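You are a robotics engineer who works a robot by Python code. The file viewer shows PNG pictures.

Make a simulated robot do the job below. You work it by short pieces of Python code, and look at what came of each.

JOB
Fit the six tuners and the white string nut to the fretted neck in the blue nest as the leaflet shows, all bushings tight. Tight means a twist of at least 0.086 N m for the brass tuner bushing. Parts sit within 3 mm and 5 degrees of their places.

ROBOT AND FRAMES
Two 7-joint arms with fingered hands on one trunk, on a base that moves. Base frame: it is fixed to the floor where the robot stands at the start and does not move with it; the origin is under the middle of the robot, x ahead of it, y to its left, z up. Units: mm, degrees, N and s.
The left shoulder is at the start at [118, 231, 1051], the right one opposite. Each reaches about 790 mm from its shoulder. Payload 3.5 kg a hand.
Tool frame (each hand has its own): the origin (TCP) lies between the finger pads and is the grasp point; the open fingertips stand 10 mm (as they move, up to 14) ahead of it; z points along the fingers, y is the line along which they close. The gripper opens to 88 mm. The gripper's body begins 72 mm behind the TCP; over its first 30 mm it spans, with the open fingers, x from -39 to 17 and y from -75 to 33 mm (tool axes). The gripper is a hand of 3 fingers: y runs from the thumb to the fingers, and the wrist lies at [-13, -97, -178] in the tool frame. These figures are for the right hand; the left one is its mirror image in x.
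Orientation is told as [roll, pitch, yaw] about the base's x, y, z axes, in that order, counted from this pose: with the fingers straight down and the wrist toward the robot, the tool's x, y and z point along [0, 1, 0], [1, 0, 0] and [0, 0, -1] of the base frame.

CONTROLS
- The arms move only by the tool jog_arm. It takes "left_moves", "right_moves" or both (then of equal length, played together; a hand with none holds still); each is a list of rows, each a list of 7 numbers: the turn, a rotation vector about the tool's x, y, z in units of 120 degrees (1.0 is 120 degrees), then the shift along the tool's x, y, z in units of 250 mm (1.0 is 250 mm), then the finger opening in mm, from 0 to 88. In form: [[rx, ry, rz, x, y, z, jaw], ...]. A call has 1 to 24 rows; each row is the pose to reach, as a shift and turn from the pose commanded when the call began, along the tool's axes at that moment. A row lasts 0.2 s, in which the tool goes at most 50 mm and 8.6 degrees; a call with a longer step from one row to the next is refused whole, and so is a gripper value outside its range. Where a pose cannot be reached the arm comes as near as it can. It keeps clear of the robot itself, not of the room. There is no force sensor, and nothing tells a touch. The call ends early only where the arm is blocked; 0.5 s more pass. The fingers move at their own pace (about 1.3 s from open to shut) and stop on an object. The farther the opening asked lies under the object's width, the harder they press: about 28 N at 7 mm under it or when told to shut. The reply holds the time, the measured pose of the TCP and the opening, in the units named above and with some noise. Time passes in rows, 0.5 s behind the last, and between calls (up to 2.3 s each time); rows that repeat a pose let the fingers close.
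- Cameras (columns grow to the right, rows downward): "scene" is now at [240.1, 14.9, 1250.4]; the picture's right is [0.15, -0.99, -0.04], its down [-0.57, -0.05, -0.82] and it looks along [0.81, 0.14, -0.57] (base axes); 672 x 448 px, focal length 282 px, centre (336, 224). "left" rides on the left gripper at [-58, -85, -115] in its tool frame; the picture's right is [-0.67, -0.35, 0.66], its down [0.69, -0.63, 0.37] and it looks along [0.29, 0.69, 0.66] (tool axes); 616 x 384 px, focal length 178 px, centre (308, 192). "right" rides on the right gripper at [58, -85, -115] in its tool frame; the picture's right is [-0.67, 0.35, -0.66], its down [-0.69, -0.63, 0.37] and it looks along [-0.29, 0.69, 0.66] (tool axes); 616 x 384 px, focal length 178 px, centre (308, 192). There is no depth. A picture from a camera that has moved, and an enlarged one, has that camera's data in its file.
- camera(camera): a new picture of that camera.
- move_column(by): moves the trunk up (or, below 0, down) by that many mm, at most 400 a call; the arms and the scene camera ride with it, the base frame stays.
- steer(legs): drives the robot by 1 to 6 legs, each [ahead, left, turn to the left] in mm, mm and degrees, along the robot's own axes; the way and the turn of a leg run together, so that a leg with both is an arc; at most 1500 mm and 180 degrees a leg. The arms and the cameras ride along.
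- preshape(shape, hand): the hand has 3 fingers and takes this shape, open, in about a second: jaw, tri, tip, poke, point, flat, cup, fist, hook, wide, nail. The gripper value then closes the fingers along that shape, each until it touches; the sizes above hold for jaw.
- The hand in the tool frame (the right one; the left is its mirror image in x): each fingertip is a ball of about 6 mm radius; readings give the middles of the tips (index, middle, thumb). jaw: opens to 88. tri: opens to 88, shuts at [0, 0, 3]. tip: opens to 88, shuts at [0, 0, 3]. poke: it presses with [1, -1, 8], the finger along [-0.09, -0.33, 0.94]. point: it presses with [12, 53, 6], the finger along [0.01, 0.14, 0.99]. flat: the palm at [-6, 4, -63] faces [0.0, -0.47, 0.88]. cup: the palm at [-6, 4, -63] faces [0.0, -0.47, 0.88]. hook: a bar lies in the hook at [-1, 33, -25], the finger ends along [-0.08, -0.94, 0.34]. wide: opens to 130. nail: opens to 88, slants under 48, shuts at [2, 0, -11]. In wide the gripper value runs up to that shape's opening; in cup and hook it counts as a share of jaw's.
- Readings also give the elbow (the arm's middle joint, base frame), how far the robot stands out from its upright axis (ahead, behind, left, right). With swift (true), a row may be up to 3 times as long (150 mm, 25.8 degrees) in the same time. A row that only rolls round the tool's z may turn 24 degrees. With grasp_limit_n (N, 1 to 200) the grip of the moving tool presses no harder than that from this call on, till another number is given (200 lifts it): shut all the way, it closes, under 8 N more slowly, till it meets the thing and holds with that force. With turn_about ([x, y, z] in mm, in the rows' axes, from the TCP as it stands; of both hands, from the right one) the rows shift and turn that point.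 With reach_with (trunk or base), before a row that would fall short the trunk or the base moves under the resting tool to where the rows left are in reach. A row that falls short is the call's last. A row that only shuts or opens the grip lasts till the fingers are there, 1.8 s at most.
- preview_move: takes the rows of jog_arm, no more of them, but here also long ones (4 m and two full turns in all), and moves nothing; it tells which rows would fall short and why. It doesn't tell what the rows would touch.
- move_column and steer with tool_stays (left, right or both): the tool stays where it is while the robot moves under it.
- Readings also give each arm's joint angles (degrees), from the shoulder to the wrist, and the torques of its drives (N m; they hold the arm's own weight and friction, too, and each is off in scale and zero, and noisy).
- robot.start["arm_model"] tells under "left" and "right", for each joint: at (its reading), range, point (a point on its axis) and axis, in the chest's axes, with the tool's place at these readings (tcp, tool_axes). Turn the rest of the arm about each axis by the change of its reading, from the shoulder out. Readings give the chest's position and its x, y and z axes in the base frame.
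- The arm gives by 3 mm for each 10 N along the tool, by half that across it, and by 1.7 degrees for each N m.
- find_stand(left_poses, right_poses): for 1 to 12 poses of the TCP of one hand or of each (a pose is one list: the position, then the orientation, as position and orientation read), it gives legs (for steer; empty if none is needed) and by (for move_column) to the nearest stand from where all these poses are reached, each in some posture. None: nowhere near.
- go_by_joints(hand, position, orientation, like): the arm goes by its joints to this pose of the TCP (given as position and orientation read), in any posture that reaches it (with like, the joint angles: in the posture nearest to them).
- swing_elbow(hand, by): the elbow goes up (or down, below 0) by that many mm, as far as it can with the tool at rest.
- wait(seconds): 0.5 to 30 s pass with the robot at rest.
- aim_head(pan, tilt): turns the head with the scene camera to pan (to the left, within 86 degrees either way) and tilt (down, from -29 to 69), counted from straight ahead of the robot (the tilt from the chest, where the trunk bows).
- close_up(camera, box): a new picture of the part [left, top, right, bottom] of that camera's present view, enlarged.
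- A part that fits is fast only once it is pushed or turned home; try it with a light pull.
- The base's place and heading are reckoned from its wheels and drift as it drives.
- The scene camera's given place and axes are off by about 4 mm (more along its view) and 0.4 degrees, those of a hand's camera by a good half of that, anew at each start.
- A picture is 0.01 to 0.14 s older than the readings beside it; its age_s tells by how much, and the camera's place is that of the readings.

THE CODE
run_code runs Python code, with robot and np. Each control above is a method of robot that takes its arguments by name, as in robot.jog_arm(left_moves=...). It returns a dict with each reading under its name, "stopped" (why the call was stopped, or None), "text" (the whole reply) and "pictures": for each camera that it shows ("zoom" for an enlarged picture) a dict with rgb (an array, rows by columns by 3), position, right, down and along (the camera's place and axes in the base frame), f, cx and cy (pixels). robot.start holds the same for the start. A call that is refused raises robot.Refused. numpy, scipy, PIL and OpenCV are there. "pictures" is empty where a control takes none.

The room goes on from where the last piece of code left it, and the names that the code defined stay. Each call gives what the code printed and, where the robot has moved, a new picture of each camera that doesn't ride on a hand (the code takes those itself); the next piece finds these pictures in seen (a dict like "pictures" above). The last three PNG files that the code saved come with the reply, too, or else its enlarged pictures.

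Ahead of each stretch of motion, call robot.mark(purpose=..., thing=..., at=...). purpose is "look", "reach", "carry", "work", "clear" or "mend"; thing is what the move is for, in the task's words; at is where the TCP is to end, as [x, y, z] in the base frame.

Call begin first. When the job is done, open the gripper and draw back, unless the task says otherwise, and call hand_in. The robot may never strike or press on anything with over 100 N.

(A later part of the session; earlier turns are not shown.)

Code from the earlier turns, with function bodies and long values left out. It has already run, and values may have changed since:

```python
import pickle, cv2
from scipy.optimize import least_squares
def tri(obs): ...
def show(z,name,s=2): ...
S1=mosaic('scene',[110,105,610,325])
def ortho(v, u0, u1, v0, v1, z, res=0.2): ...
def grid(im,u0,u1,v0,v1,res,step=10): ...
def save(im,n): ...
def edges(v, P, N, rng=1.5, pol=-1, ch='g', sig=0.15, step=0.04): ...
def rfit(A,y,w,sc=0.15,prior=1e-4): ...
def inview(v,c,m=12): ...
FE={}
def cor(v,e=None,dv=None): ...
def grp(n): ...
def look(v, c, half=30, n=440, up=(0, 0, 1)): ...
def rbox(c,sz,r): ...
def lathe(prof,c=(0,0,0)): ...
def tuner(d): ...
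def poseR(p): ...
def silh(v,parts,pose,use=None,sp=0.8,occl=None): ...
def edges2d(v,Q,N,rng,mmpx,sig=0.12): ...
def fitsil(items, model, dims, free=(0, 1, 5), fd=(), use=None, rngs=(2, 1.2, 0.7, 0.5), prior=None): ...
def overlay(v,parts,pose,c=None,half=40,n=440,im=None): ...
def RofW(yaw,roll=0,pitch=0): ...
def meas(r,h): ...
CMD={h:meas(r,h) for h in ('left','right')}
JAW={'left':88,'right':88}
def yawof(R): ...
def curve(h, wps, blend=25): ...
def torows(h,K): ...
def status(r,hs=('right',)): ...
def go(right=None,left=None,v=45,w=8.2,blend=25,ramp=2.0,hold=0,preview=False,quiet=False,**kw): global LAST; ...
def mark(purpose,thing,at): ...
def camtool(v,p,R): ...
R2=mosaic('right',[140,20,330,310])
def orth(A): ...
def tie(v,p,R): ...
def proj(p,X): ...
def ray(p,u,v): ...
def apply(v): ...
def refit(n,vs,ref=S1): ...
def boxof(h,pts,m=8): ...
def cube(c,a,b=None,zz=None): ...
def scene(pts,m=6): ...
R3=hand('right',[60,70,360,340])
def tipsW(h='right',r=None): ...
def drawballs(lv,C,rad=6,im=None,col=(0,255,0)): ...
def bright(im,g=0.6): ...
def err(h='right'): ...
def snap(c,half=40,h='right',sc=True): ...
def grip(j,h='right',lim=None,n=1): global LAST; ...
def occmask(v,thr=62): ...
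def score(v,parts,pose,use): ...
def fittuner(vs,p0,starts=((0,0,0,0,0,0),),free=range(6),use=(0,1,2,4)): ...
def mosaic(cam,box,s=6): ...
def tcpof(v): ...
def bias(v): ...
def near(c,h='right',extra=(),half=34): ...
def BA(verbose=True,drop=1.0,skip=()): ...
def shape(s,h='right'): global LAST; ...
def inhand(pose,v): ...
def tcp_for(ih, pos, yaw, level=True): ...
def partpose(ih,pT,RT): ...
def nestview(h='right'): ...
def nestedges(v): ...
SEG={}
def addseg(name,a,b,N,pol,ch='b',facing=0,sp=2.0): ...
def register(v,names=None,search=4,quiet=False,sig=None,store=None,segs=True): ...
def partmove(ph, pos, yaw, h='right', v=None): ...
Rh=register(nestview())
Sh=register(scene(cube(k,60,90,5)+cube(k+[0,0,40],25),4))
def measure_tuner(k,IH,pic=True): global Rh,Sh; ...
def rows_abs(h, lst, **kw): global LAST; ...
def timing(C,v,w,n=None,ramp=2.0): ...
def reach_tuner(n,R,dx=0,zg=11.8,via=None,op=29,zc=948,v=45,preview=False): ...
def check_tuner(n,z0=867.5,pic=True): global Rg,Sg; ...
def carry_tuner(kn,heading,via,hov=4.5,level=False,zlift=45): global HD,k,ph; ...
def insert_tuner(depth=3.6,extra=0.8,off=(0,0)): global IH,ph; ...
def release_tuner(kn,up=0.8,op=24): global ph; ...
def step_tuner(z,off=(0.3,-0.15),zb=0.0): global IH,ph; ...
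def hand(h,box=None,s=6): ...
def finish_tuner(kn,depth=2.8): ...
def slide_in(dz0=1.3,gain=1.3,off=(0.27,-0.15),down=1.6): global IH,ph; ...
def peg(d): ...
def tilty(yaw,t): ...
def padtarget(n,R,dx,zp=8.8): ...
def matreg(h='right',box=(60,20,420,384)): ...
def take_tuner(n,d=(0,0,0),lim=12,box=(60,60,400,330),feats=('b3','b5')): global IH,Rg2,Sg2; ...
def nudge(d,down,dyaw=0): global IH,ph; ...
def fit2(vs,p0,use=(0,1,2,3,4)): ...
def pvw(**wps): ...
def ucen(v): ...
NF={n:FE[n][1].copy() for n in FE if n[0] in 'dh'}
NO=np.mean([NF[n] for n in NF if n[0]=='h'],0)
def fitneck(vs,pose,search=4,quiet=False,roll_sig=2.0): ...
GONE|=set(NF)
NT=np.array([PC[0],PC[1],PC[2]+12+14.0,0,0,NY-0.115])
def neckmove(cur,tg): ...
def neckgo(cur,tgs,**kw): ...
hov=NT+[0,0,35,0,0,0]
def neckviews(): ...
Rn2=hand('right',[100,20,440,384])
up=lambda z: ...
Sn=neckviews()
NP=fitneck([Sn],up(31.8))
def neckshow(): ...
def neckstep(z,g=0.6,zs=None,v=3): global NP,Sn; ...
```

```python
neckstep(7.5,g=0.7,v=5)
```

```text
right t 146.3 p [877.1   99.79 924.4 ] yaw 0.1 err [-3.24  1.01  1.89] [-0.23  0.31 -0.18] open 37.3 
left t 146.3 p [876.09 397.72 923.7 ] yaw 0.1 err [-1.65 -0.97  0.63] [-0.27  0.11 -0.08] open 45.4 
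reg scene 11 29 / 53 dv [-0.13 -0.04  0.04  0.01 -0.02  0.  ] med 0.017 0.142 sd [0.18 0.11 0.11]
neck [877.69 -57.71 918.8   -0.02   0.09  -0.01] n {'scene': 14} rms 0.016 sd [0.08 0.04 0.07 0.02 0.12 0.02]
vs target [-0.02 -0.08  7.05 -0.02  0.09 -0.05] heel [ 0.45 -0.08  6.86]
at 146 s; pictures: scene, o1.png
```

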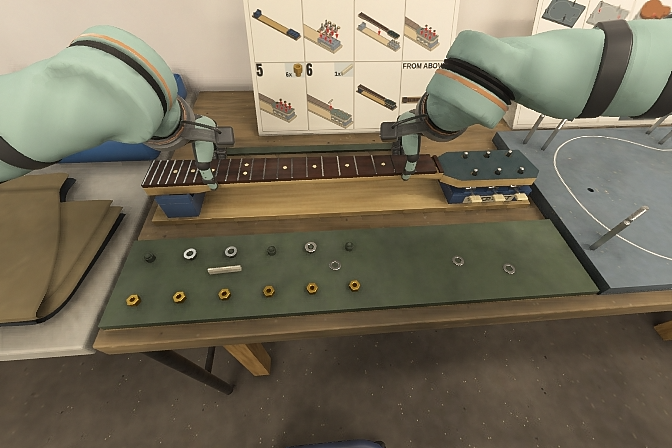

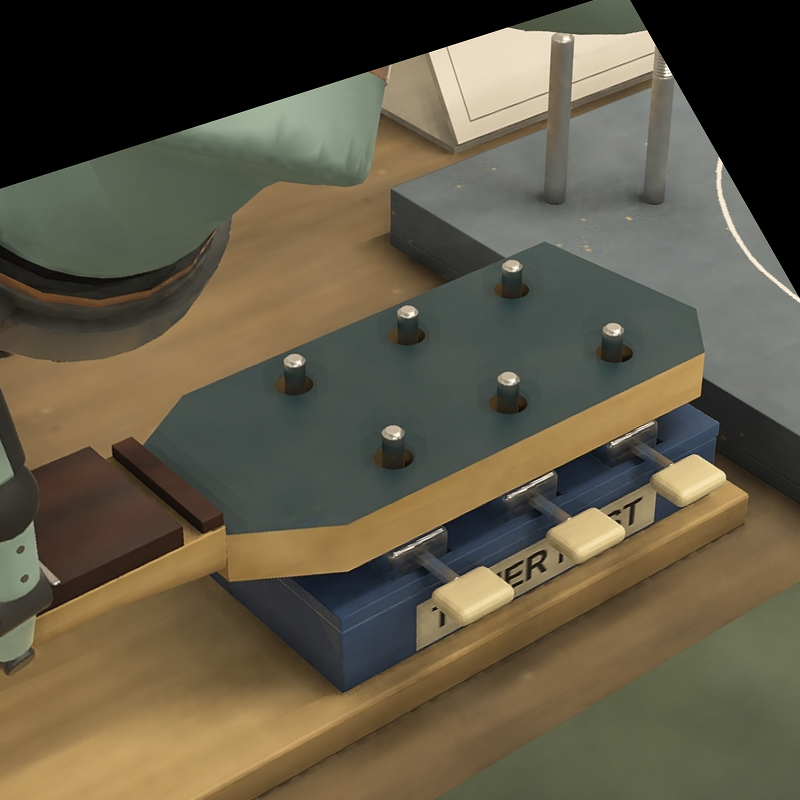

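```python
neckstep(-1.5,g=0.4,v=2.5)
```

```text
right t 147.4 p [877.6   98.76 918.  ] yaw 0.1 err [-2.69 -0.05  4.01] [-0.23  0.25 -0.2 ] open 37.2 
left t 147.4 p [875.27 397.77 918.6 ] yaw 0.1 err [-2.32 -0.96  4.01] [-0.28  0.05 -0.1 ] open 45.4 
reg scene 12 16 / 47 dv [-0.14 -0.1   0.04  0.01 -0.02  0.  ] med 0.017 0.179 sd [0.19 0.1  0.11]
neck [877.45 -57.76 912.78  -0.01  -0.17  -0.02] n {'scene': 13} rms 0.022 sd [0.08 0.04 0.07 0.02 0.13 0.02]
vs target [-0.26 -0.13  1.02 -0.01 -0.17 -0.06] heel [ 0.3  -0.13  0.91]
at 147 s; pictures: scene, o1.png
```

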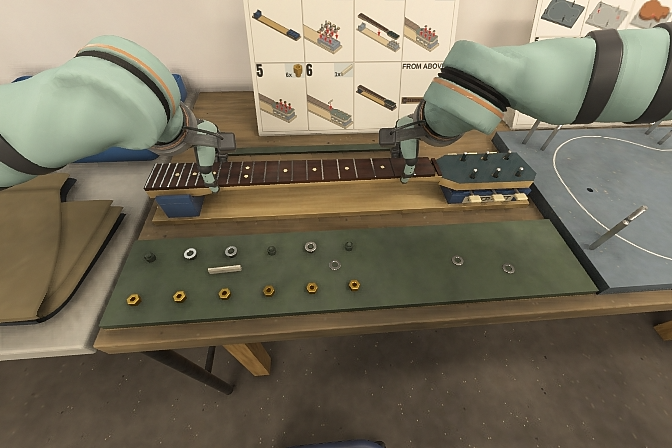

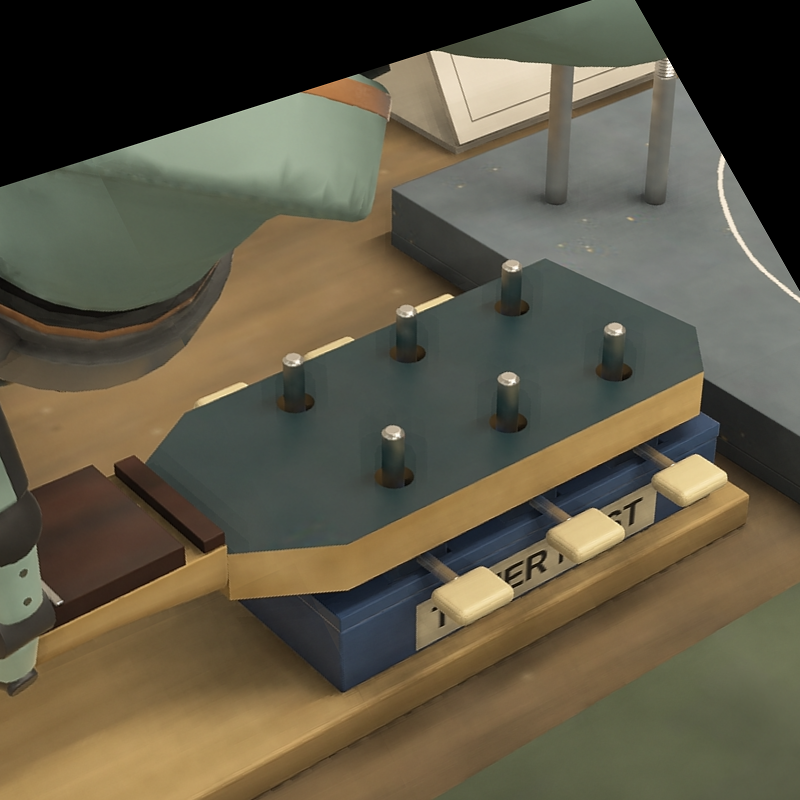

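```python
cR=CMD['right'][0].copy();cL=CMD['left'][0].copy()
mark('clear','fretted neck',cR+[0,0,50])
r=robot.jog_arm(right_moves=[[0,0,0,0,0,-2/250,0],[0,0,0,0,0,-2/250,62]],left_moves=[[0,0,0,0,0,-2/250,0],[0,0,0,0,0,-2/250,70]]);LAST=r
for h,j in (('right',62),('left',70)): CMD[h]=(CMD[h][0]-2*CMD[h][1][:,2],CMD[h][1]);JAW[h]=j
status(r,('right','left'))
w=FE['wf2'][1];B0=np.array([-1.0,0.0,1.8])
mark('reach','washer',[w[0],w[1],867.5])
r=go(right=[(cR+[0,0,45],None,None),(np.array([w[0],w[1],912])-B0,-80,40)],left=[(cL+[0,0,50],None,None),([880,570,1010],0,80)],v=45,blend=25,ramp=0.5)
Sn=register(mosaic('scene',[120,130,560,310]))
NP=fitneck([Sn],NP);print((NP-NT).round(2));show(Sn,'S.png',0.55)
```

```text
right t 149.5 p [877.28  98.29 918.  ] yaw 0.0 err [-3.02 -0.51  2.01] [-0.23  0.25 -0.3 ] open 63.3 
left t 149.5 p [874.9  398.11 919.1 ] yaw 0.1 err [-2.7  -0.61  2.51] [-0.28  0.15 -0.1 ] open 71.1 
right t 153.2 p [723.08  39.01 911.  ] yaw -79.7 err [-2.05  1.73  0.8 ] [0.1  0.02 0.35] open 40.8 
left t 153.2 p [ 878.35  568.2  1011.8 ] yaw 0.1 err [-1.65 -1.8   1.8 ] [-0.2  -0.    0.15] open 79.7 
reg scene 12 10 / 18 dv [-0.08 -0.02  0.15  0.01  0.   -0.  ] med 0.009 0.139 sd [0.19 0.1  0.11]
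neck [877.65 -57.71 912.62  -0.01  -0.1    0.07] n {'scene': 9} rms 0.009 sd [0.5  0.04 0.44 0.06 0.5  0.07]
[-0.07 -0.08  0.86 -0.01 -0.1   0.02]
at 153 s; pictures: scene, S.png
```

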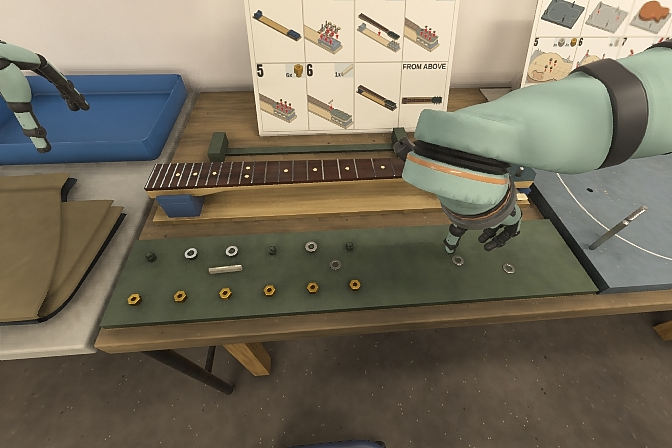

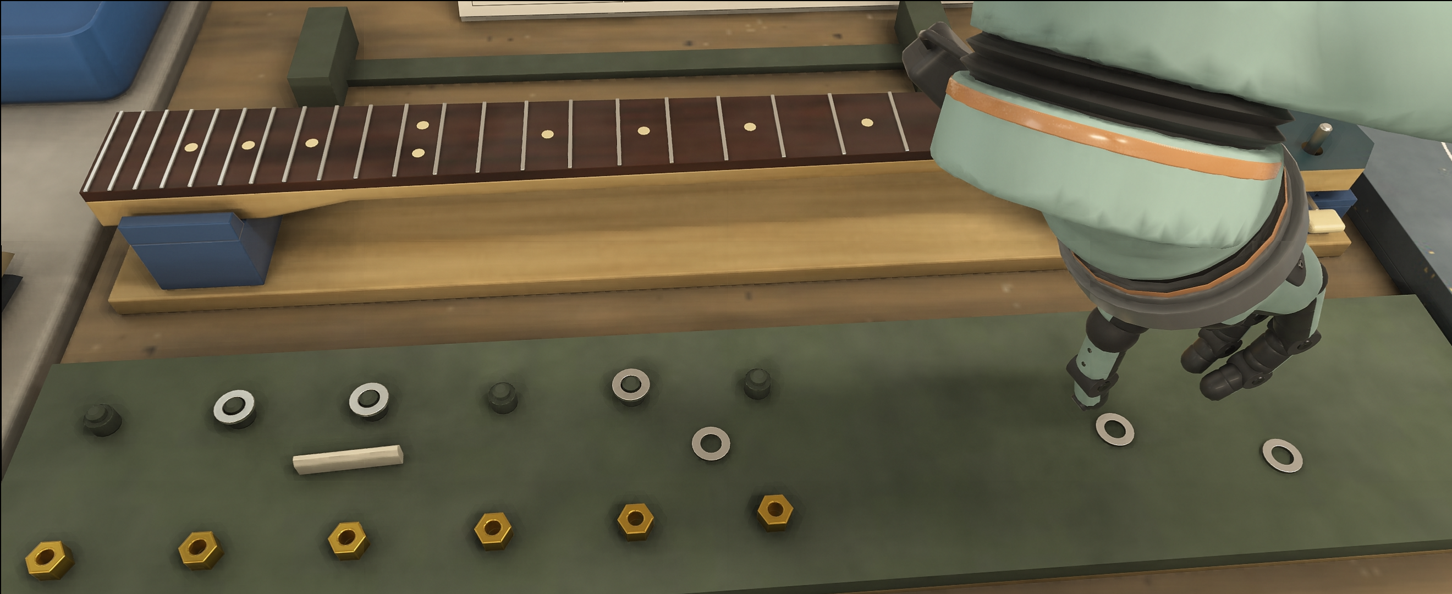

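```python
def setneck(NP):
    for n,c in NF.items(): FE[n]=(FE[n][0],NP[:3]+poseR(NP)@(c-NO))
NP=np.array([877.58,-57.73,912.68,-0.01,-0.05,0.04]);setneck(NP);GONE-=set(NF)
for n in ('nest0','nest1','nest2','nest3'): SEG_old=globals().setdefault('SEG_old',{});SEG_old[n]=SEG.pop(n)
Rw=register(hand('right',[40,0,400,384]));show(Rw,'R.png',0.5);B,_=bias(Rw);print(B.round(2))
shape('nail');print(LAST['right_fingertips'])
JAW['right']=27
r=go(right=[(np.array([w[0],w[1],888])-B,None,27)],v=4,ramp=0.5,hold=1);print(r['right_fingertips'])
Rw=register(hand('right',[40,0,400,384]));pT,RT=tcpof(Rw);print(pT.round(2),bias(Rw)[0].round(2))
Sw=register(scene(cube(w+[0,0,20],45,60,30)+cube(FE['b6'][1],10)+cube(FE['wf3'][1],10),4))
LV=[look(v,pT+[0,0,8],42,700) for v in (Rw,Sw)]
save(np.hstack([drawballs(dict(l,rgb=bright(l['rgb'],0.5)),np.array(r['right_fingertips'])@RT.T+pT,5.4) for l in LV]),'o2.png')
```

```text
reg right 6 0 / 0 dv [ 0.33 -0.33  0.27 -0.03  0.02 -0.1 ] med 0.011 0.000 sd [0.18 0.11 0.14]
[-1.48  0.84  1.11]
right t 154.1 p [723.08  39.01 911.1 ] yaw -79.7 err [-2.05  1.73  0.9 ] [0.1  0.02 0.35] open 81.1 
[[1.4, 46.6, 3.5], [-6.7, -2.9, -37.8], [-0.5, -48.5, 1.5]]
right t 156.2 p [723.04  36.56 887.8 ] yaw -80.2 err [-2.56  0.12  0.91] [ 0.16  0.23 -0.25] open 27.2 
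[[0.8, 19.0, -11.3], [-7.7, -2.9, -39.1], [1.2, -20.5, -11.7]]
reg right 4 0 / 0 dv [ 0.18  0.36  0.88 -0.07 -0.08 -0.03] med 0.016 0.000 sd [0.21 0.13 0.18]
[723.6   37.57 889.1 ] [-2.01  1.13  2.21]
reg scene 3 0 / 0 dv [-0.05  0.08  0.08  0.    0.   -0.01] med 0.003 0.000 sd [0.3  0.26 0.28]
at 156 s; pictures: scene, R.png, o2.png
```

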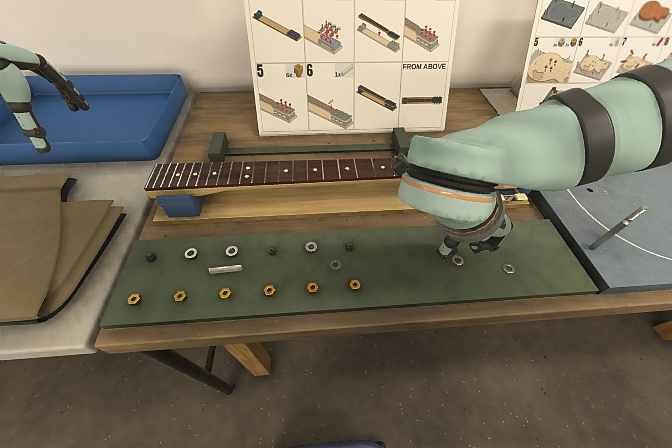

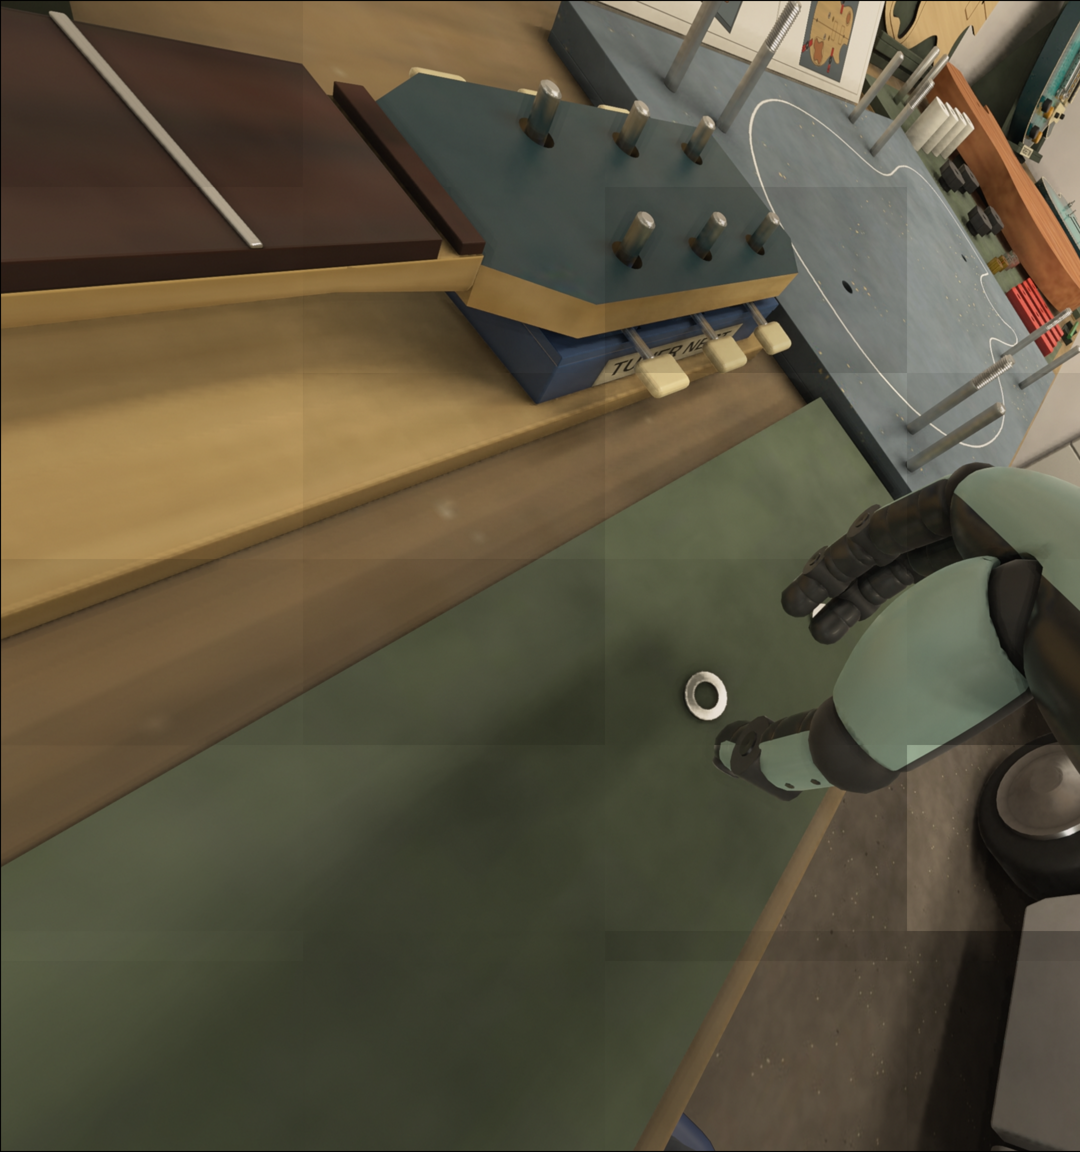

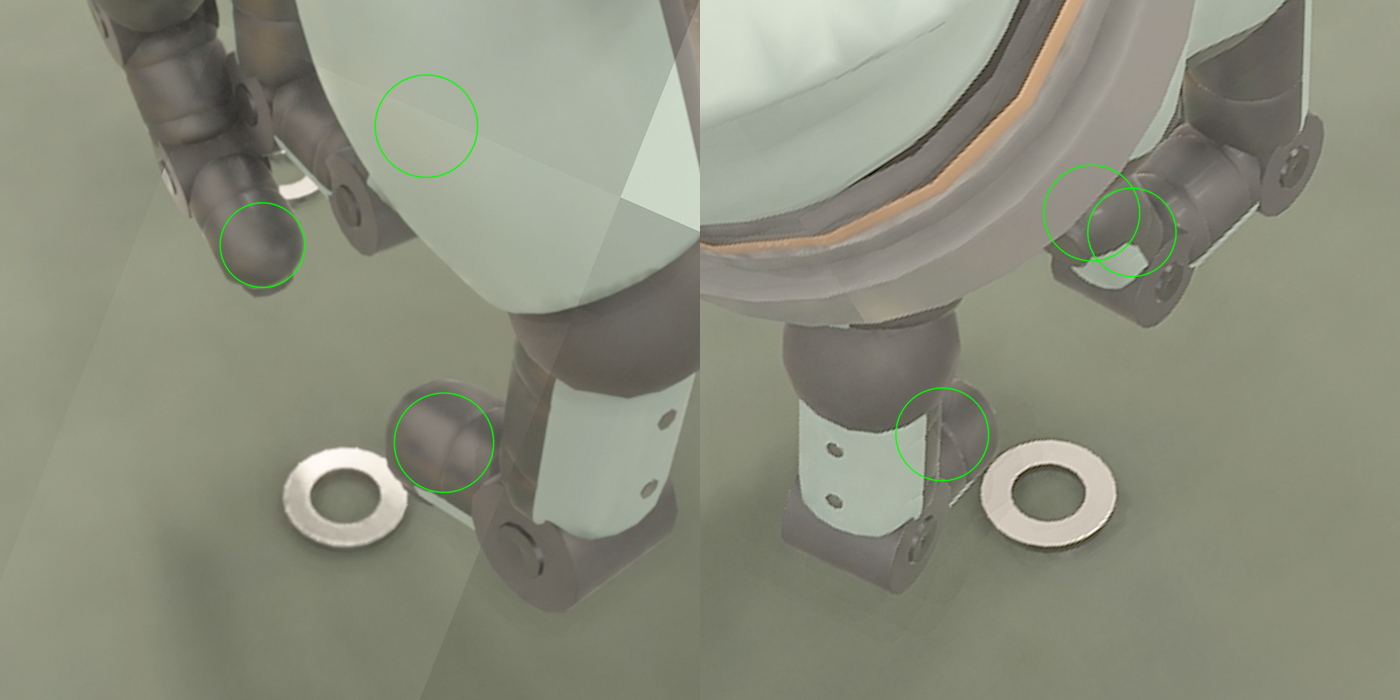

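```python
def onx(l,px,x):
    o,d=ray(l,*px);o=(o-pT)@RT;d=d@RT;return (o+d*(x-o[0])/d[0]).round(1)
print('thumb pin',onx(LV[0],(520,548),8.3),onx(LV[1],(222,541),-7.5))
print('screws',[((tri([(LV[0],*a),(LV[1],*b)])[0]-pT)@RT).round(1) for a,b in (((666,419),(134,450)),((649,488),(134,501)))])
print('thumb pad',((tri([(LV[0],440,432),(LV[1],247,430)])[0]-pT)@RT).round(1))
print('index DIP pin',onx(LV[0],(168,180),8.8),'nail',onx(LV[0],(262,297),1),'pad',onx(LV[0],(261,243),1))
print('washer in tool',((w-pT)@RT).round(2))
LZ=[look(v,pT+[0,0,10],30,700) for v in (Rw,)]
save(bright(LZ[0]['rgb'],0.45),'o1.png')
```

```text
thumb pin [  8.3 -41.1 -21.7] [ -7.5 -36.6 -14.8]
screws [array([ -2.6, -45. , -36.1]), array([ -2.3, -45.2, -27.4])]
thumb pad [  1.  -19.6 -12.1]
index DIP pin [  8.8  27.6 -19.5] nail [ 1.  19.8 -1.9] pad [  1.   19.  -11.8]
washer in tool [ 0.52  0.42 20.07]
at 156 s; pictures: o1.png
```

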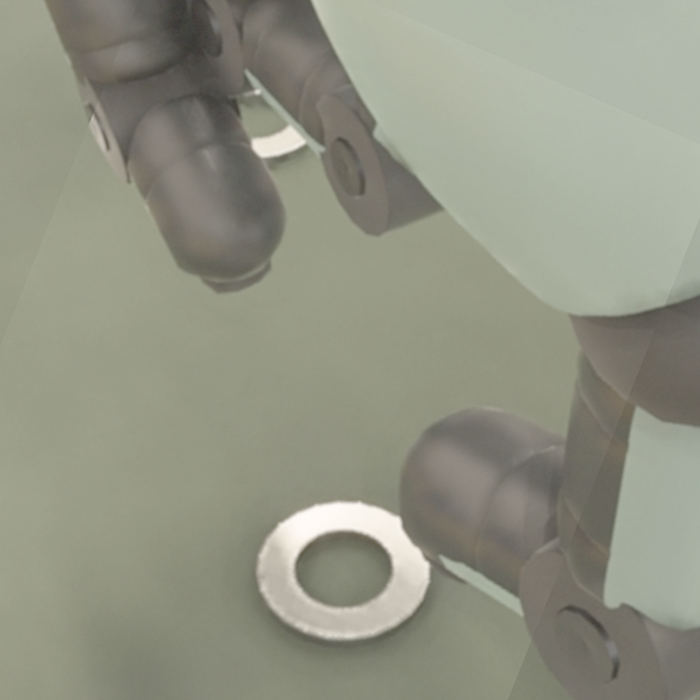

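```python
B,_=bias(Rw);tgt=np.r_[w[:2],861.7]-RofW(-80)@[1.2,-0.3,0]
mark('reach','washer',tgt)
r=go(right=[(tgt-B,None,27)],v=6,ramp=0.5);print(r['right_fingertips'])
Rw=register(hand('right',[40,0,400,384]));pT,RT=tcpof(Rw);print(pT.round(2),bias(Rw)[0].round(2),((w-pT)@RT).round(2))
Sw=register(scene(cube(w+[0,0,20],45,60,30)+cube(FE['b6'][1],10)+cube(FE['wf3'][1],10),4))
LV=[look(v,w+[0,0,3],36,700) for v in (Rw,Sw)]
save(np.hstack([bright(l['rgb'],0.5) for l in LV]),'o2.png')
```

```text
right t 157.5 p [722.61  35.66 861.2 ] yaw -80.2 err [-2.41  0.02  1.71] [ 0.16  0.23 -0.25] open 26.7 
[[0.8, 19.0, -11.3], [-7.7, -2.9, -39.1], [1.2, -20.5, -11.7]]
reg right 2 0 / 0 dv [ 0.68  0.43  1.24 -0.03 -0.13 -0.08] med 0.015 0.000 sd [0.24 0.13 0.2 ]
[724.05  36.93 862.26] [-0.97  1.29  2.77] [ 0.13 -0.34 -6.76]
reg scene 3 0 / 0 dv [ 0.01  0.05  0.04  0.    0.   -0.01] med 0.005 0.000 sd [0.3  0.26 0.28]
at 157 s; pictures: scene, o2.png
```

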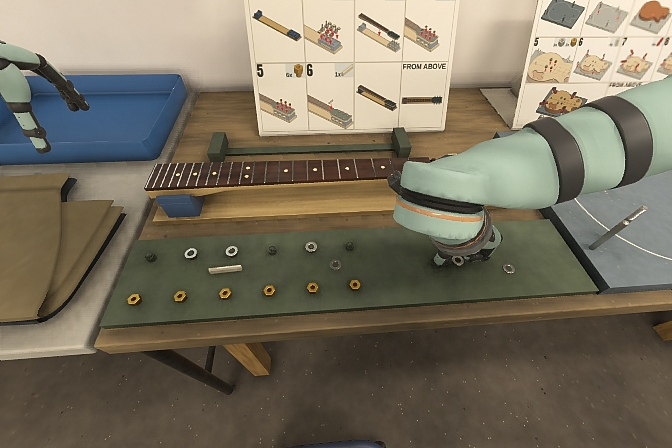

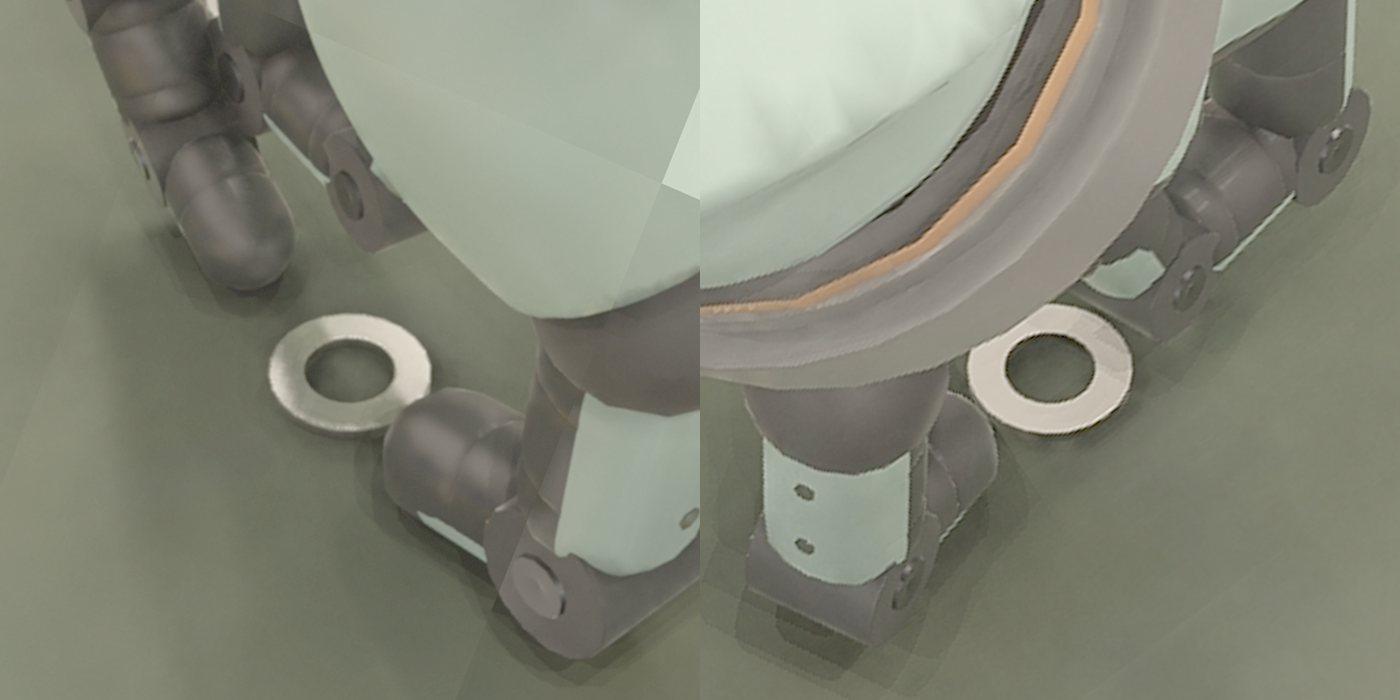

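```python
def washview(c,half=36):
    global Rw,Sw,pT,RT
    Rw=register(hand('right',[40,0,400,384]));pT,RT=tcpof(Rw);print('tcp',pT.round(2),'bias',bias(Rw)[0].round(2))
    Sw=register(scene(cube(c+[0,0,20],45,60,30)+cube(FE['b6'][1],10)+cube(FE['b5'][1],10),4))
    LV=[look(v,c+[0,0,3],half,700) for v in (Rw,Sw)]
    save(np.hstack([bright(l['rgb'],0.5) for l in LV]),'o2.png');return LV
c0=CMD['right'][0]+RT@[-0.8,0,1.0]
r=rows_abs('right',[(c0,None,27),(c0,None,0)],grasp_limit_n=5);print(r['right_fingertips'])
GONE.add('wf2')
LV=washview(w)
```

```text
right t 158.5 p [722.34  34.9  861.8 ] yaw -80.4 err [-1.88 -0.61  3.31] [ 0.08  0.12 -0.35] open 13.7 
[[2.9, 11.4, -10.5], [-7.7, -2.9, -39.1], [2.2, -14.4, -11.4]]
register: nothing found
tcp [722.71  34.68 862.08] bias [-1.51 -0.83  3.59]
reg scene 5 0 / 0 dv [ 0.03  0.04 -0.02 -0.    0.01 -0.01] med 0.005 0.000 sd [0.27 0.23 0.22]
at 158 s; pictures: scene, o2.png
```

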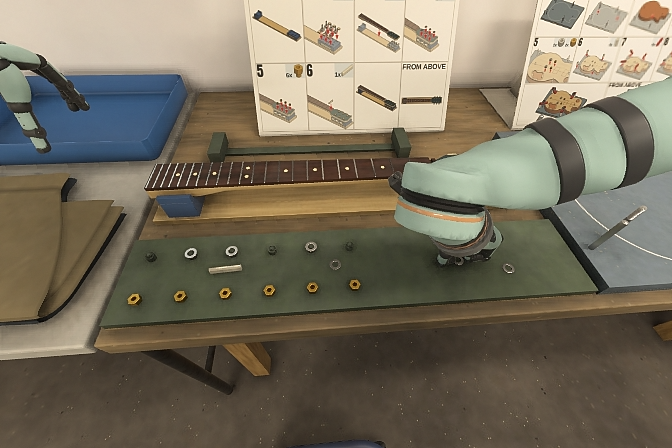

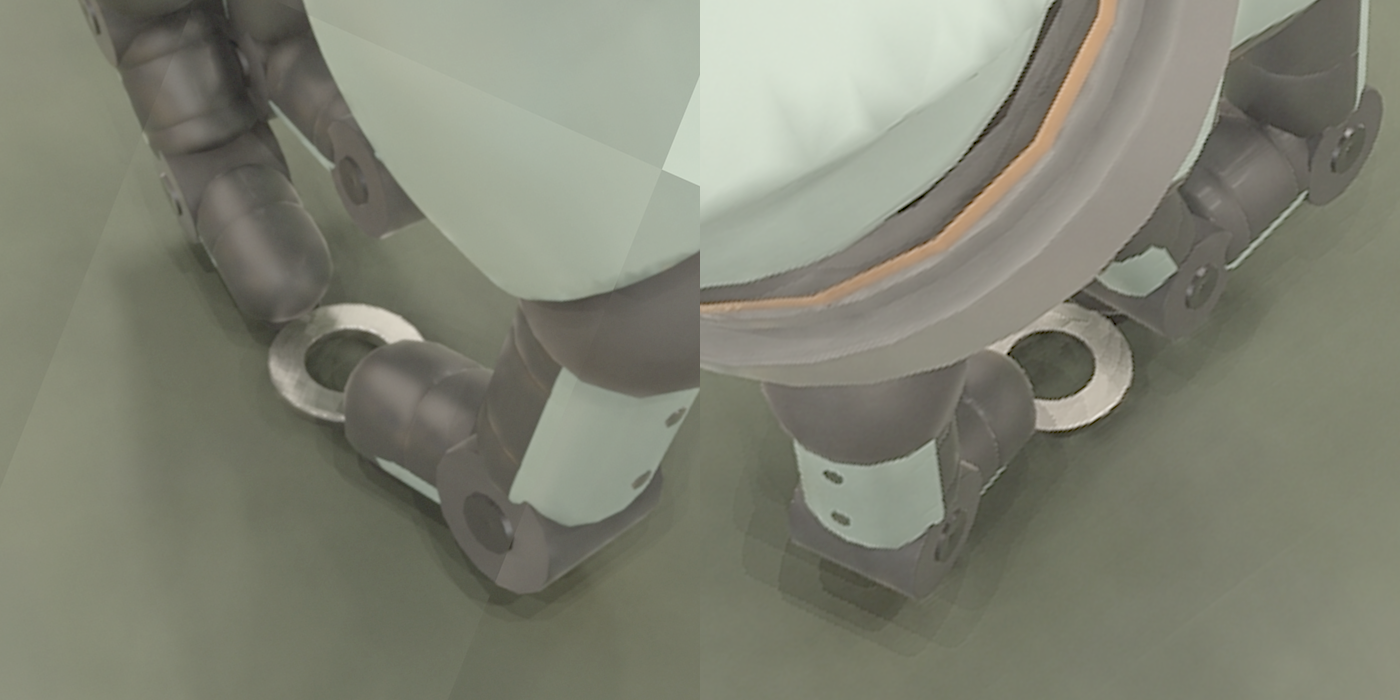

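```python
c0=CMD['right'][0].copy()
mark('carry','washer',[899.7,-97.4,909])
r=rows_abs('right',[(c0+[0,0,z],None,0) for z in (4,11,19,27,35,41)]);print(r['right_fingertips'])
Rw=register(hand('right',[40,0,400,384]));pT,RT=tcpof(Rw);print('tcp',pT.round(2),'bias',bias(Rw)[0].round(2))
Sw=register(scene(cube(pT+[0,0,0],45,60,30)+cube(FE['b6'][1],10)+cube(FE['b5'][1],10),4))
LV=[look(v,pT+[0,0,6],30,700) for v in (Rw,Sw)]
save(np.hstack([bright(l['rgb'],0.5) for l in LV]),'o2.png')
```

```text
right t 160.6 p [724.36  36.61 901.9 ] yaw -80.2 err [0.14 1.1  2.41] [ 0.18  0.13 -0.25] open 11.8 
[[1.9, 9.9, -11.5], [-6.9, -1.8, -47.3], [2.2, -14.4, -11.4]]
reg right 3 0 / 0 dv [-0.12  0.46  0.21 -0.06 -0.03 -0.08] med 0.017 0.000 sd [0.22 0.32 0.37]
tcp [723.82  37.41 901.8 ] bias [-0.4   1.9   2.31]
reg scene 5 0 / 0 dv [ 0.03  0.07  0.03 -0.    0.   -0.01] med 0.006 0.000 sd [0.27 0.23 0.22]
at 161 s; pictures: scene, o2.png
```

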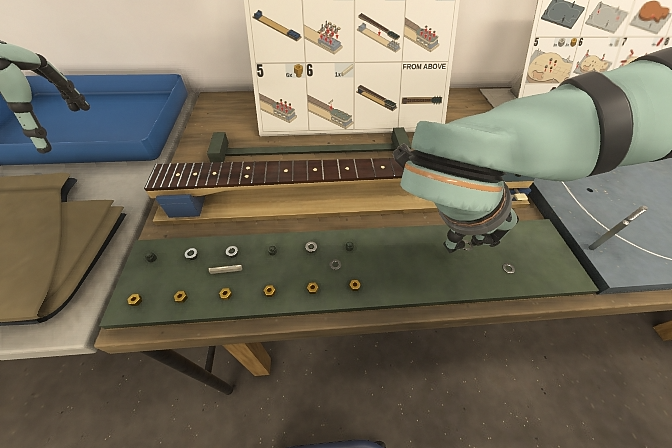

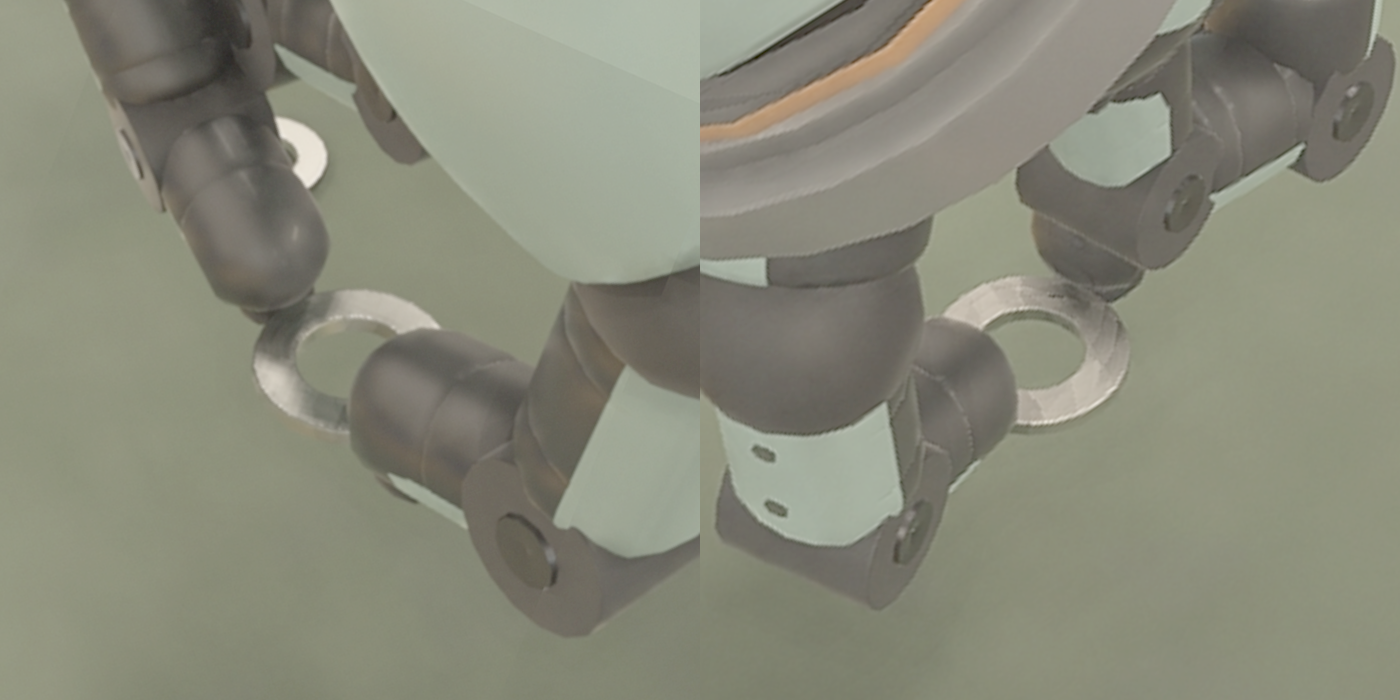

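```python
def fitcurves(vs,curves,pose,free=(0,1,2,3,4),rngs=(2,1.2,0.7,0.45),prior=None,full=50):
    # curves(v,pose)-> (P,T) in the part's frame
    pose=np.array(pose,float);free=list(free);p0=pose.copy()
    for rg in rngs:
        ms=[]
        for v in vs:
            P,T=curves(v,pose);R=poseR(pose);mm=((pose[:3]-v['position'])@v['along'])/v['f']
            q=proj(v,P@R.T+pose[:3]);t=proj(v,(P+0.1*T)@R.T+pose[:3])-q;t/=np.linalg.norm(t,axis=1)[:,None];N=np.c_[-t[:,1],t[:,0]]
            H_,W_=v['rgb'].shape[:2];m=(q[:,0]>8)&(q[:,1]>8)&(q[:,0]<W_-8)&(q[:,1]<H_-8)
            if 'mask' in v: m[m]&=~v['mask'](q[m])
            if m.sum()<4: continue
            o,w=edges2d(v,q[m],N[m],rg,mm);ms.append((v,P[m],q[m]+N[m]*(o/mm)[:,None],N[m],mm,np.clip(w/full,0,1)))
        def res(x,det=False):
            p=pose.copy();p[free]=x;R=poseR(p);out=[];sc=max(0.1,rg/4)
            for v,P,M,N,mm,w in ms:
                e=((proj(v,P@R.T+p[:3])-M)*N).sum(1)*mm
                out.append(w*(np.abs(e)<0.2) if det else w*np.sign(e)*sc*np.sqrt(np.log1p((e/sc)**2)))
            if det:return [round(float(o.mean()),2) for o in out]
            out.append(0.01*(x-p0[free]))
            if prior is not None: out.append(prior(p))
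            return np.concatenate(out)
        s=least_squares(res,pose[free],max_nfev=20);pose[free]=s.x
    return pose,res(s.x,True)
_b=np.arange(60)*2*np.pi/60;_C=np.c_[np.cos(_b),np.sin(_b),0*_b];_T=np.c_[-np.sin(_b),np.cos(_b),0*_b]
def ringc(v,pose): return np.r_[8.47*_C,4.68*_C[::2]],np.r_[_T,_T[::2]]
def drawcurves(v,curves,pose,c=None,half=25,n=600,extra=()):
    lv=look(v,pose[:3] if c is None else c,half,n);im=bright(lv['rgb'],0.6)
    for cv_,ps_,col in [(curves,pose,(255,0,0))]+list(extra):
        P,_=cv_(v,ps_)
        for q in proj(lv,P@poseR(ps_).T+ps_[:3]): cv2.circle(im,(int(q[0]*8-4),int(q[1]*8-4)),8,col,-1,cv2.LINE_AA,3)
    return im
def fitwasher(vs,c,starts=((0,0,0),),prior=None,free=(0,1,2,3,4)):
    out=[]
    for d in starts:
        p=np.r_[np.array(c[:3])+d,c[3:5] if len(c)>3 else [0,0],0]
        p,_=fitcurves(vs,ringc,p,free=(0,1),rngs=(2,1.2),prior=prior);p,sc=fitcurves(vs,ringc,p,free=free,rngs=(1.2,0.7,0.45),prior=prior);out.append((np.mean(sc),p,sc))
    _,p,sc=max(out,key=lambda x:x[0]);print('washer',p[:5].round(2),sc);return p
pw=fitwasher([Rw,Sw],pT+RT@[1.5,-1.5,-6.5],starts=[(a,b,0) for a in (-1,1) for b in (-1,1)])
WH=(pw[:3]-pT)@RT;print('in hand',WH.round(2))
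save(np.hstack([drawcurves(v,ringc,pw) for v in (Rw,Sw)]),'o1.png')
# headstock outline from the start pictures (neck on its rest)
b=(970,1065,-140,60);im=ortho(S1,*b,894.84,0.2);save(grid(bright(im),*b,0.2,10),'o2.png')
```

```text
washer [724.35  39.28 908.94   1.02  -1.09] [0.57, 0.63]
in hand [ 0.82 -1.77 -7.13]
at 161 s; pictures: o1.png, o2.png
```

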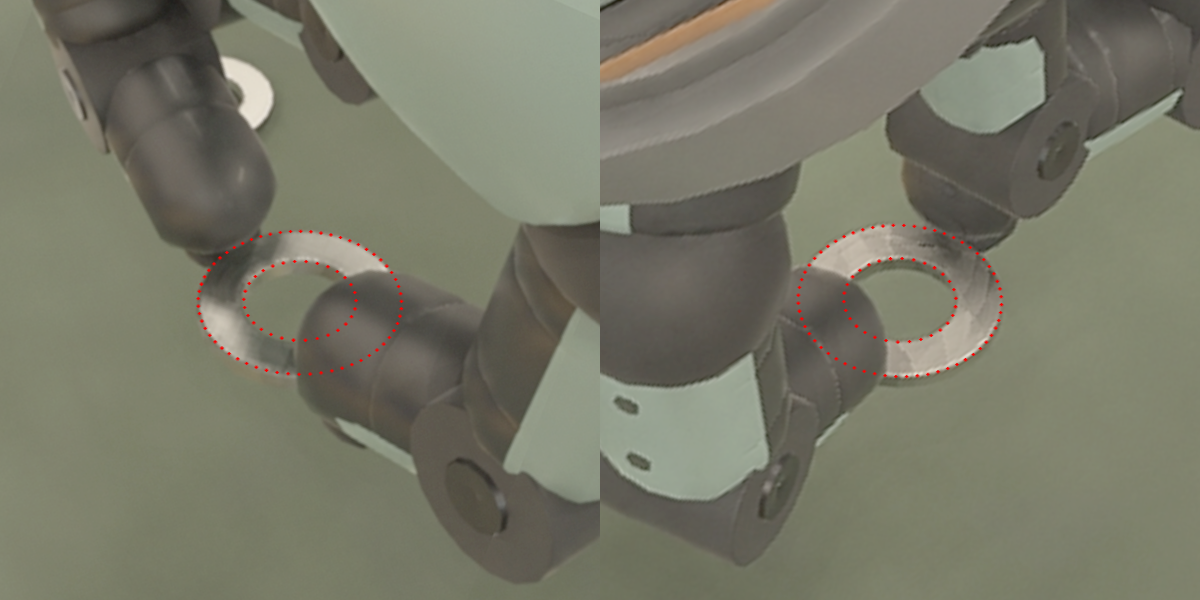

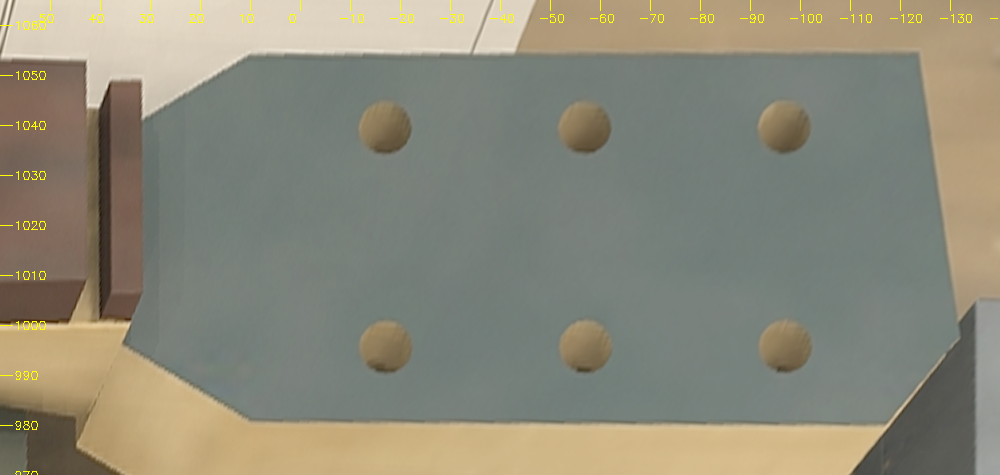

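```python
HV=np.array([(996,35.5),(981,10),(980.2,-117),(997.5,-131.7),(1054.6,-123.8),(1054,10),(1039,35.5)],float)
HE=[]
for a,b in zip(HV[:-1],HV[1:]):
    a=np.r_[a,NO[2]];b=np.r_[b,NO[2]];T=(b-a)/np.linalg.norm(b-a);N=np.array([-T[1],T[0],0])
    if N@(a-NO)<0:N=-N
    L=np.linalg.norm(b-a);s=np.linspace(2.5,L-(2.5),25) if b[1]<30 else np.linspace(2.5,L-10,25);P=a+s[:,None]*T;fs=[]
    for v in (S1,R2,R3):
        o,w_=edges(v,P,N,1.2,0,'rb');x,rms,fr=rfit(np.c_[np.ones(len(s)),s/L],o,w_);fs.append(x)
    print(np.round(fs,2).tolist());x=np.median(fs,0)
    HE.append((P[0]+N*(x[0]+x[1]*s[0]/L)-NO,P[-1]+N*(x[0]+x[1]*s[-1]/L)-NO,N))
def setneck(NP):
    R=poseR(NP)
    for n,c in NF.items(): FE[n]=(FE[n][0],NP[:3]+R@(c-NO))
    for i,(a,b,N) in enumerate(HE): addseg('head_%d'%i,NP[:3]+R@a,NP[:3]+R@b,R@N,0,ch='rb',sp=2.0);SEG['head_%d'%i]['minw']=10
setneck(NP)
register(Rw);print(tcpof(Rw)[0]-pT)
pT,RT=tcpof(Rw);pw=fitwasher([Rw,Sw],pw);WH=(pw[:3]-pT)@RT;print(WH)
def postm(d): return [lathe([(3.0,-13),(3.0,-1.2),(1.8,0)])]
POST={}
for n in ('B1','B2','B3','F1','F2','F3'):
    p0=np.r_[FE['h'+n][1][:2],927.6,0,0,0]
    ps,_,e=fitsil([(p0,[Rw])],postm,{},free=(0,1),rngs=(1.2,0.7,0.5)) if inview(Rw,p0[:3],6) else ([p0],0,0)
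    POST[n]=p0[:3].copy();print(n,p0[:3].round(2),(ps[0]-p0)[:2].round(2),e)
c0=CMD['right'][0].copy()
for y in (-48,-132):
    for n in ('B3','F1'): print(y,n,pvw(right=[(c0+[20,0,35],None,None),(POST[n]+[0,0,8],y,None),(POST[n]-[0,0,20],y,None)]))
```

```text
[[-0.01, 0.21], [-0.18, 0.15], [-0.21, 0.19]]
[[0.44, -0.07], [0.24, -0.13], [0.22, -0.13]]
[[0.14, -0.38], [0.23, -0.35], [0.26, -0.34]]
[[0.34, -0.4], [0.29, -0.46], [0.24, -0.34]]
[[-0.14, 0.25], [-0.32, 0.11], [-0.1, -0.14]]
[[0.1, -0.38], [-0.23, -0.35], [0.0, 0.0]]
reg right 3 108 / 122 dv [ 0.46 -0.06 -0.37 -0.19  0.09 -0.05] med 0.057 0.042 sd [0.14 0.18 0.2 ]
[ 0.38269106 -0.8101046  -0.27178884]
washer [724.6   38.91 908.58  -0.58  -0.92] [0.4, 0.65]
[ 0.74630784 -2.21530644 -7.05322351]
B1 [899.38 -17.67 927.6 ] [ 0.46 -0.29] 0.047
B2 [899.48 -57.61 927.6 ] [ 0.53 -0.23] 0.066
B3 [899.59 -97.57 927.6 ] [ 0.54 -0.41] 0.036
F1 [855.57 -17.89 927.6 ] [ 0.55 -0.4 ] 0.031
F2 [855.68 -57.85 927.6 ] [ 0.55 -0.5 ] 0.038
F3 [855.78 -97.79 927.6 ] [ 0.55 -0.3 ] 0.057
-48 B3 (10, 'every row is in reach')
-48 F1 (9, 'every row is in reach')
-132 B3 (12, 'every row is in reach')
-132 F1 (11, 'every row is in reach')
at 161 s; pictures: scene
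```

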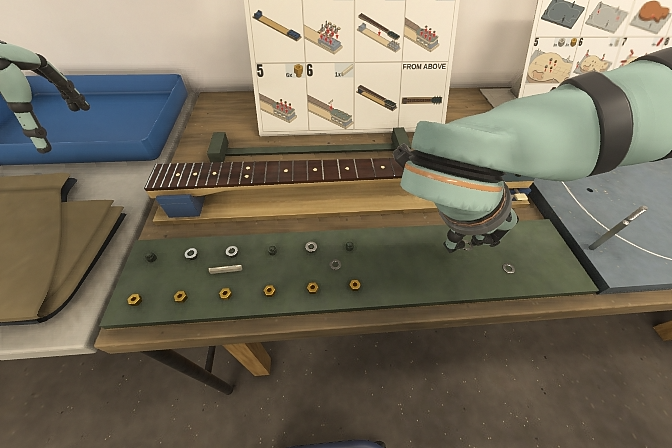

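```python
WH=np.array([0.8,-2.0,-7.1]);YW=-137;BN=np.array([-0.9,0.6,2.2])
def headviews(c,sc=True,box=None):
    global Rh,Sh,pT,RT
    pts=cube(NP[:3]+[0,5,0],40,85,0.1)+cube(c,15,15,15);b=boxof('right',pts,3)
    Rh=register(hand('right',box or [max(b[0],40),b[1],min(b[2],420),b[3]]));pT,RT=tcpof(Rh);print('bias',np.round(bias(Rh),2).tolist())
    if sc: Sh=register(scene(cube(NP[:3]+[0,5,5],40,85,12)+cube(FE['d7'][1],6)+cube(FE['b6'][1],9),3))
tp=POST['B3']+[0,0,5.5];tgt=tp-RofW(YW)@WH;c0=CMD['right'][0].copy()
r=go(right=[(c0+[10,-5,32],None,None),(tgt-BN+[0,0,14],YW,None),(tgt-BN,None,None)],v=35,blend=16,ramp=0.5)
headviews(tp)
pw=fitwasher([Rh,Sh],pT+RT@WH,starts=[(0,0,0),(1,1,0),(-1,-1,0)]);print('in hand',((pw[:3]-pT)@RT).round(2))
for n in POST:
    p0=np.r_[POST[n],0,0,0];ps,_,e=fitsil([(p0,[Rh,Sh])],postm,{},free=(0,1,2),rngs=(1.2,0.7,0.5));print(n,(ps[0]-p0)[:3].round(2),e)
save(np.hstack([drawcurves(v,ringc,pw,c=tp-[0,0,8],half=45,n=700) for v in (Rh,Sh)]),'o1.png');show(Rh,'R.png',0.5)
```

```text
right t 163.9 p [897.19 -98.58 925.9 ] yaw -136.8 err [-1.29  0.37  2.1 ] [ 0.07 -0.07  0.15] open 11.0 
reg right 1 84 / 106 dv [-1.54  1.03 -0.53  0.03 -0.05  0.04] med 0.051 0.032 sd [0.14 0.23 0.35]
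bias [[-2.19, 0.83, 1.2], [0.1, -0.12, 0.19]]
reg scene 8 109 / 130 dv [ 0.19  0.05  0.33  0.    0.03 -0.01] med 0.021 0.109 sd [0.17 0.15 0.18]
washer [899.95 -97.83 932.49   2.6    2.15] [0.44, 0.53]
in hand [ 2.29 -2.88 -7.49]
B1 [ 0.32 -0.32  0.13] 0.096
B2 [0.46 0.04 0.17] 0.065
B3 [ 0.04  0.38 -0.26] 0.078
F1 [ 0.43 -0.17  0.06] 0.069
F2 [-0.56  0.79  1.  ] 0.059
F3 [0.01 0.61 0.5 ] 0.074
at 164 s; pictures: scene, o1.png, R.png
```

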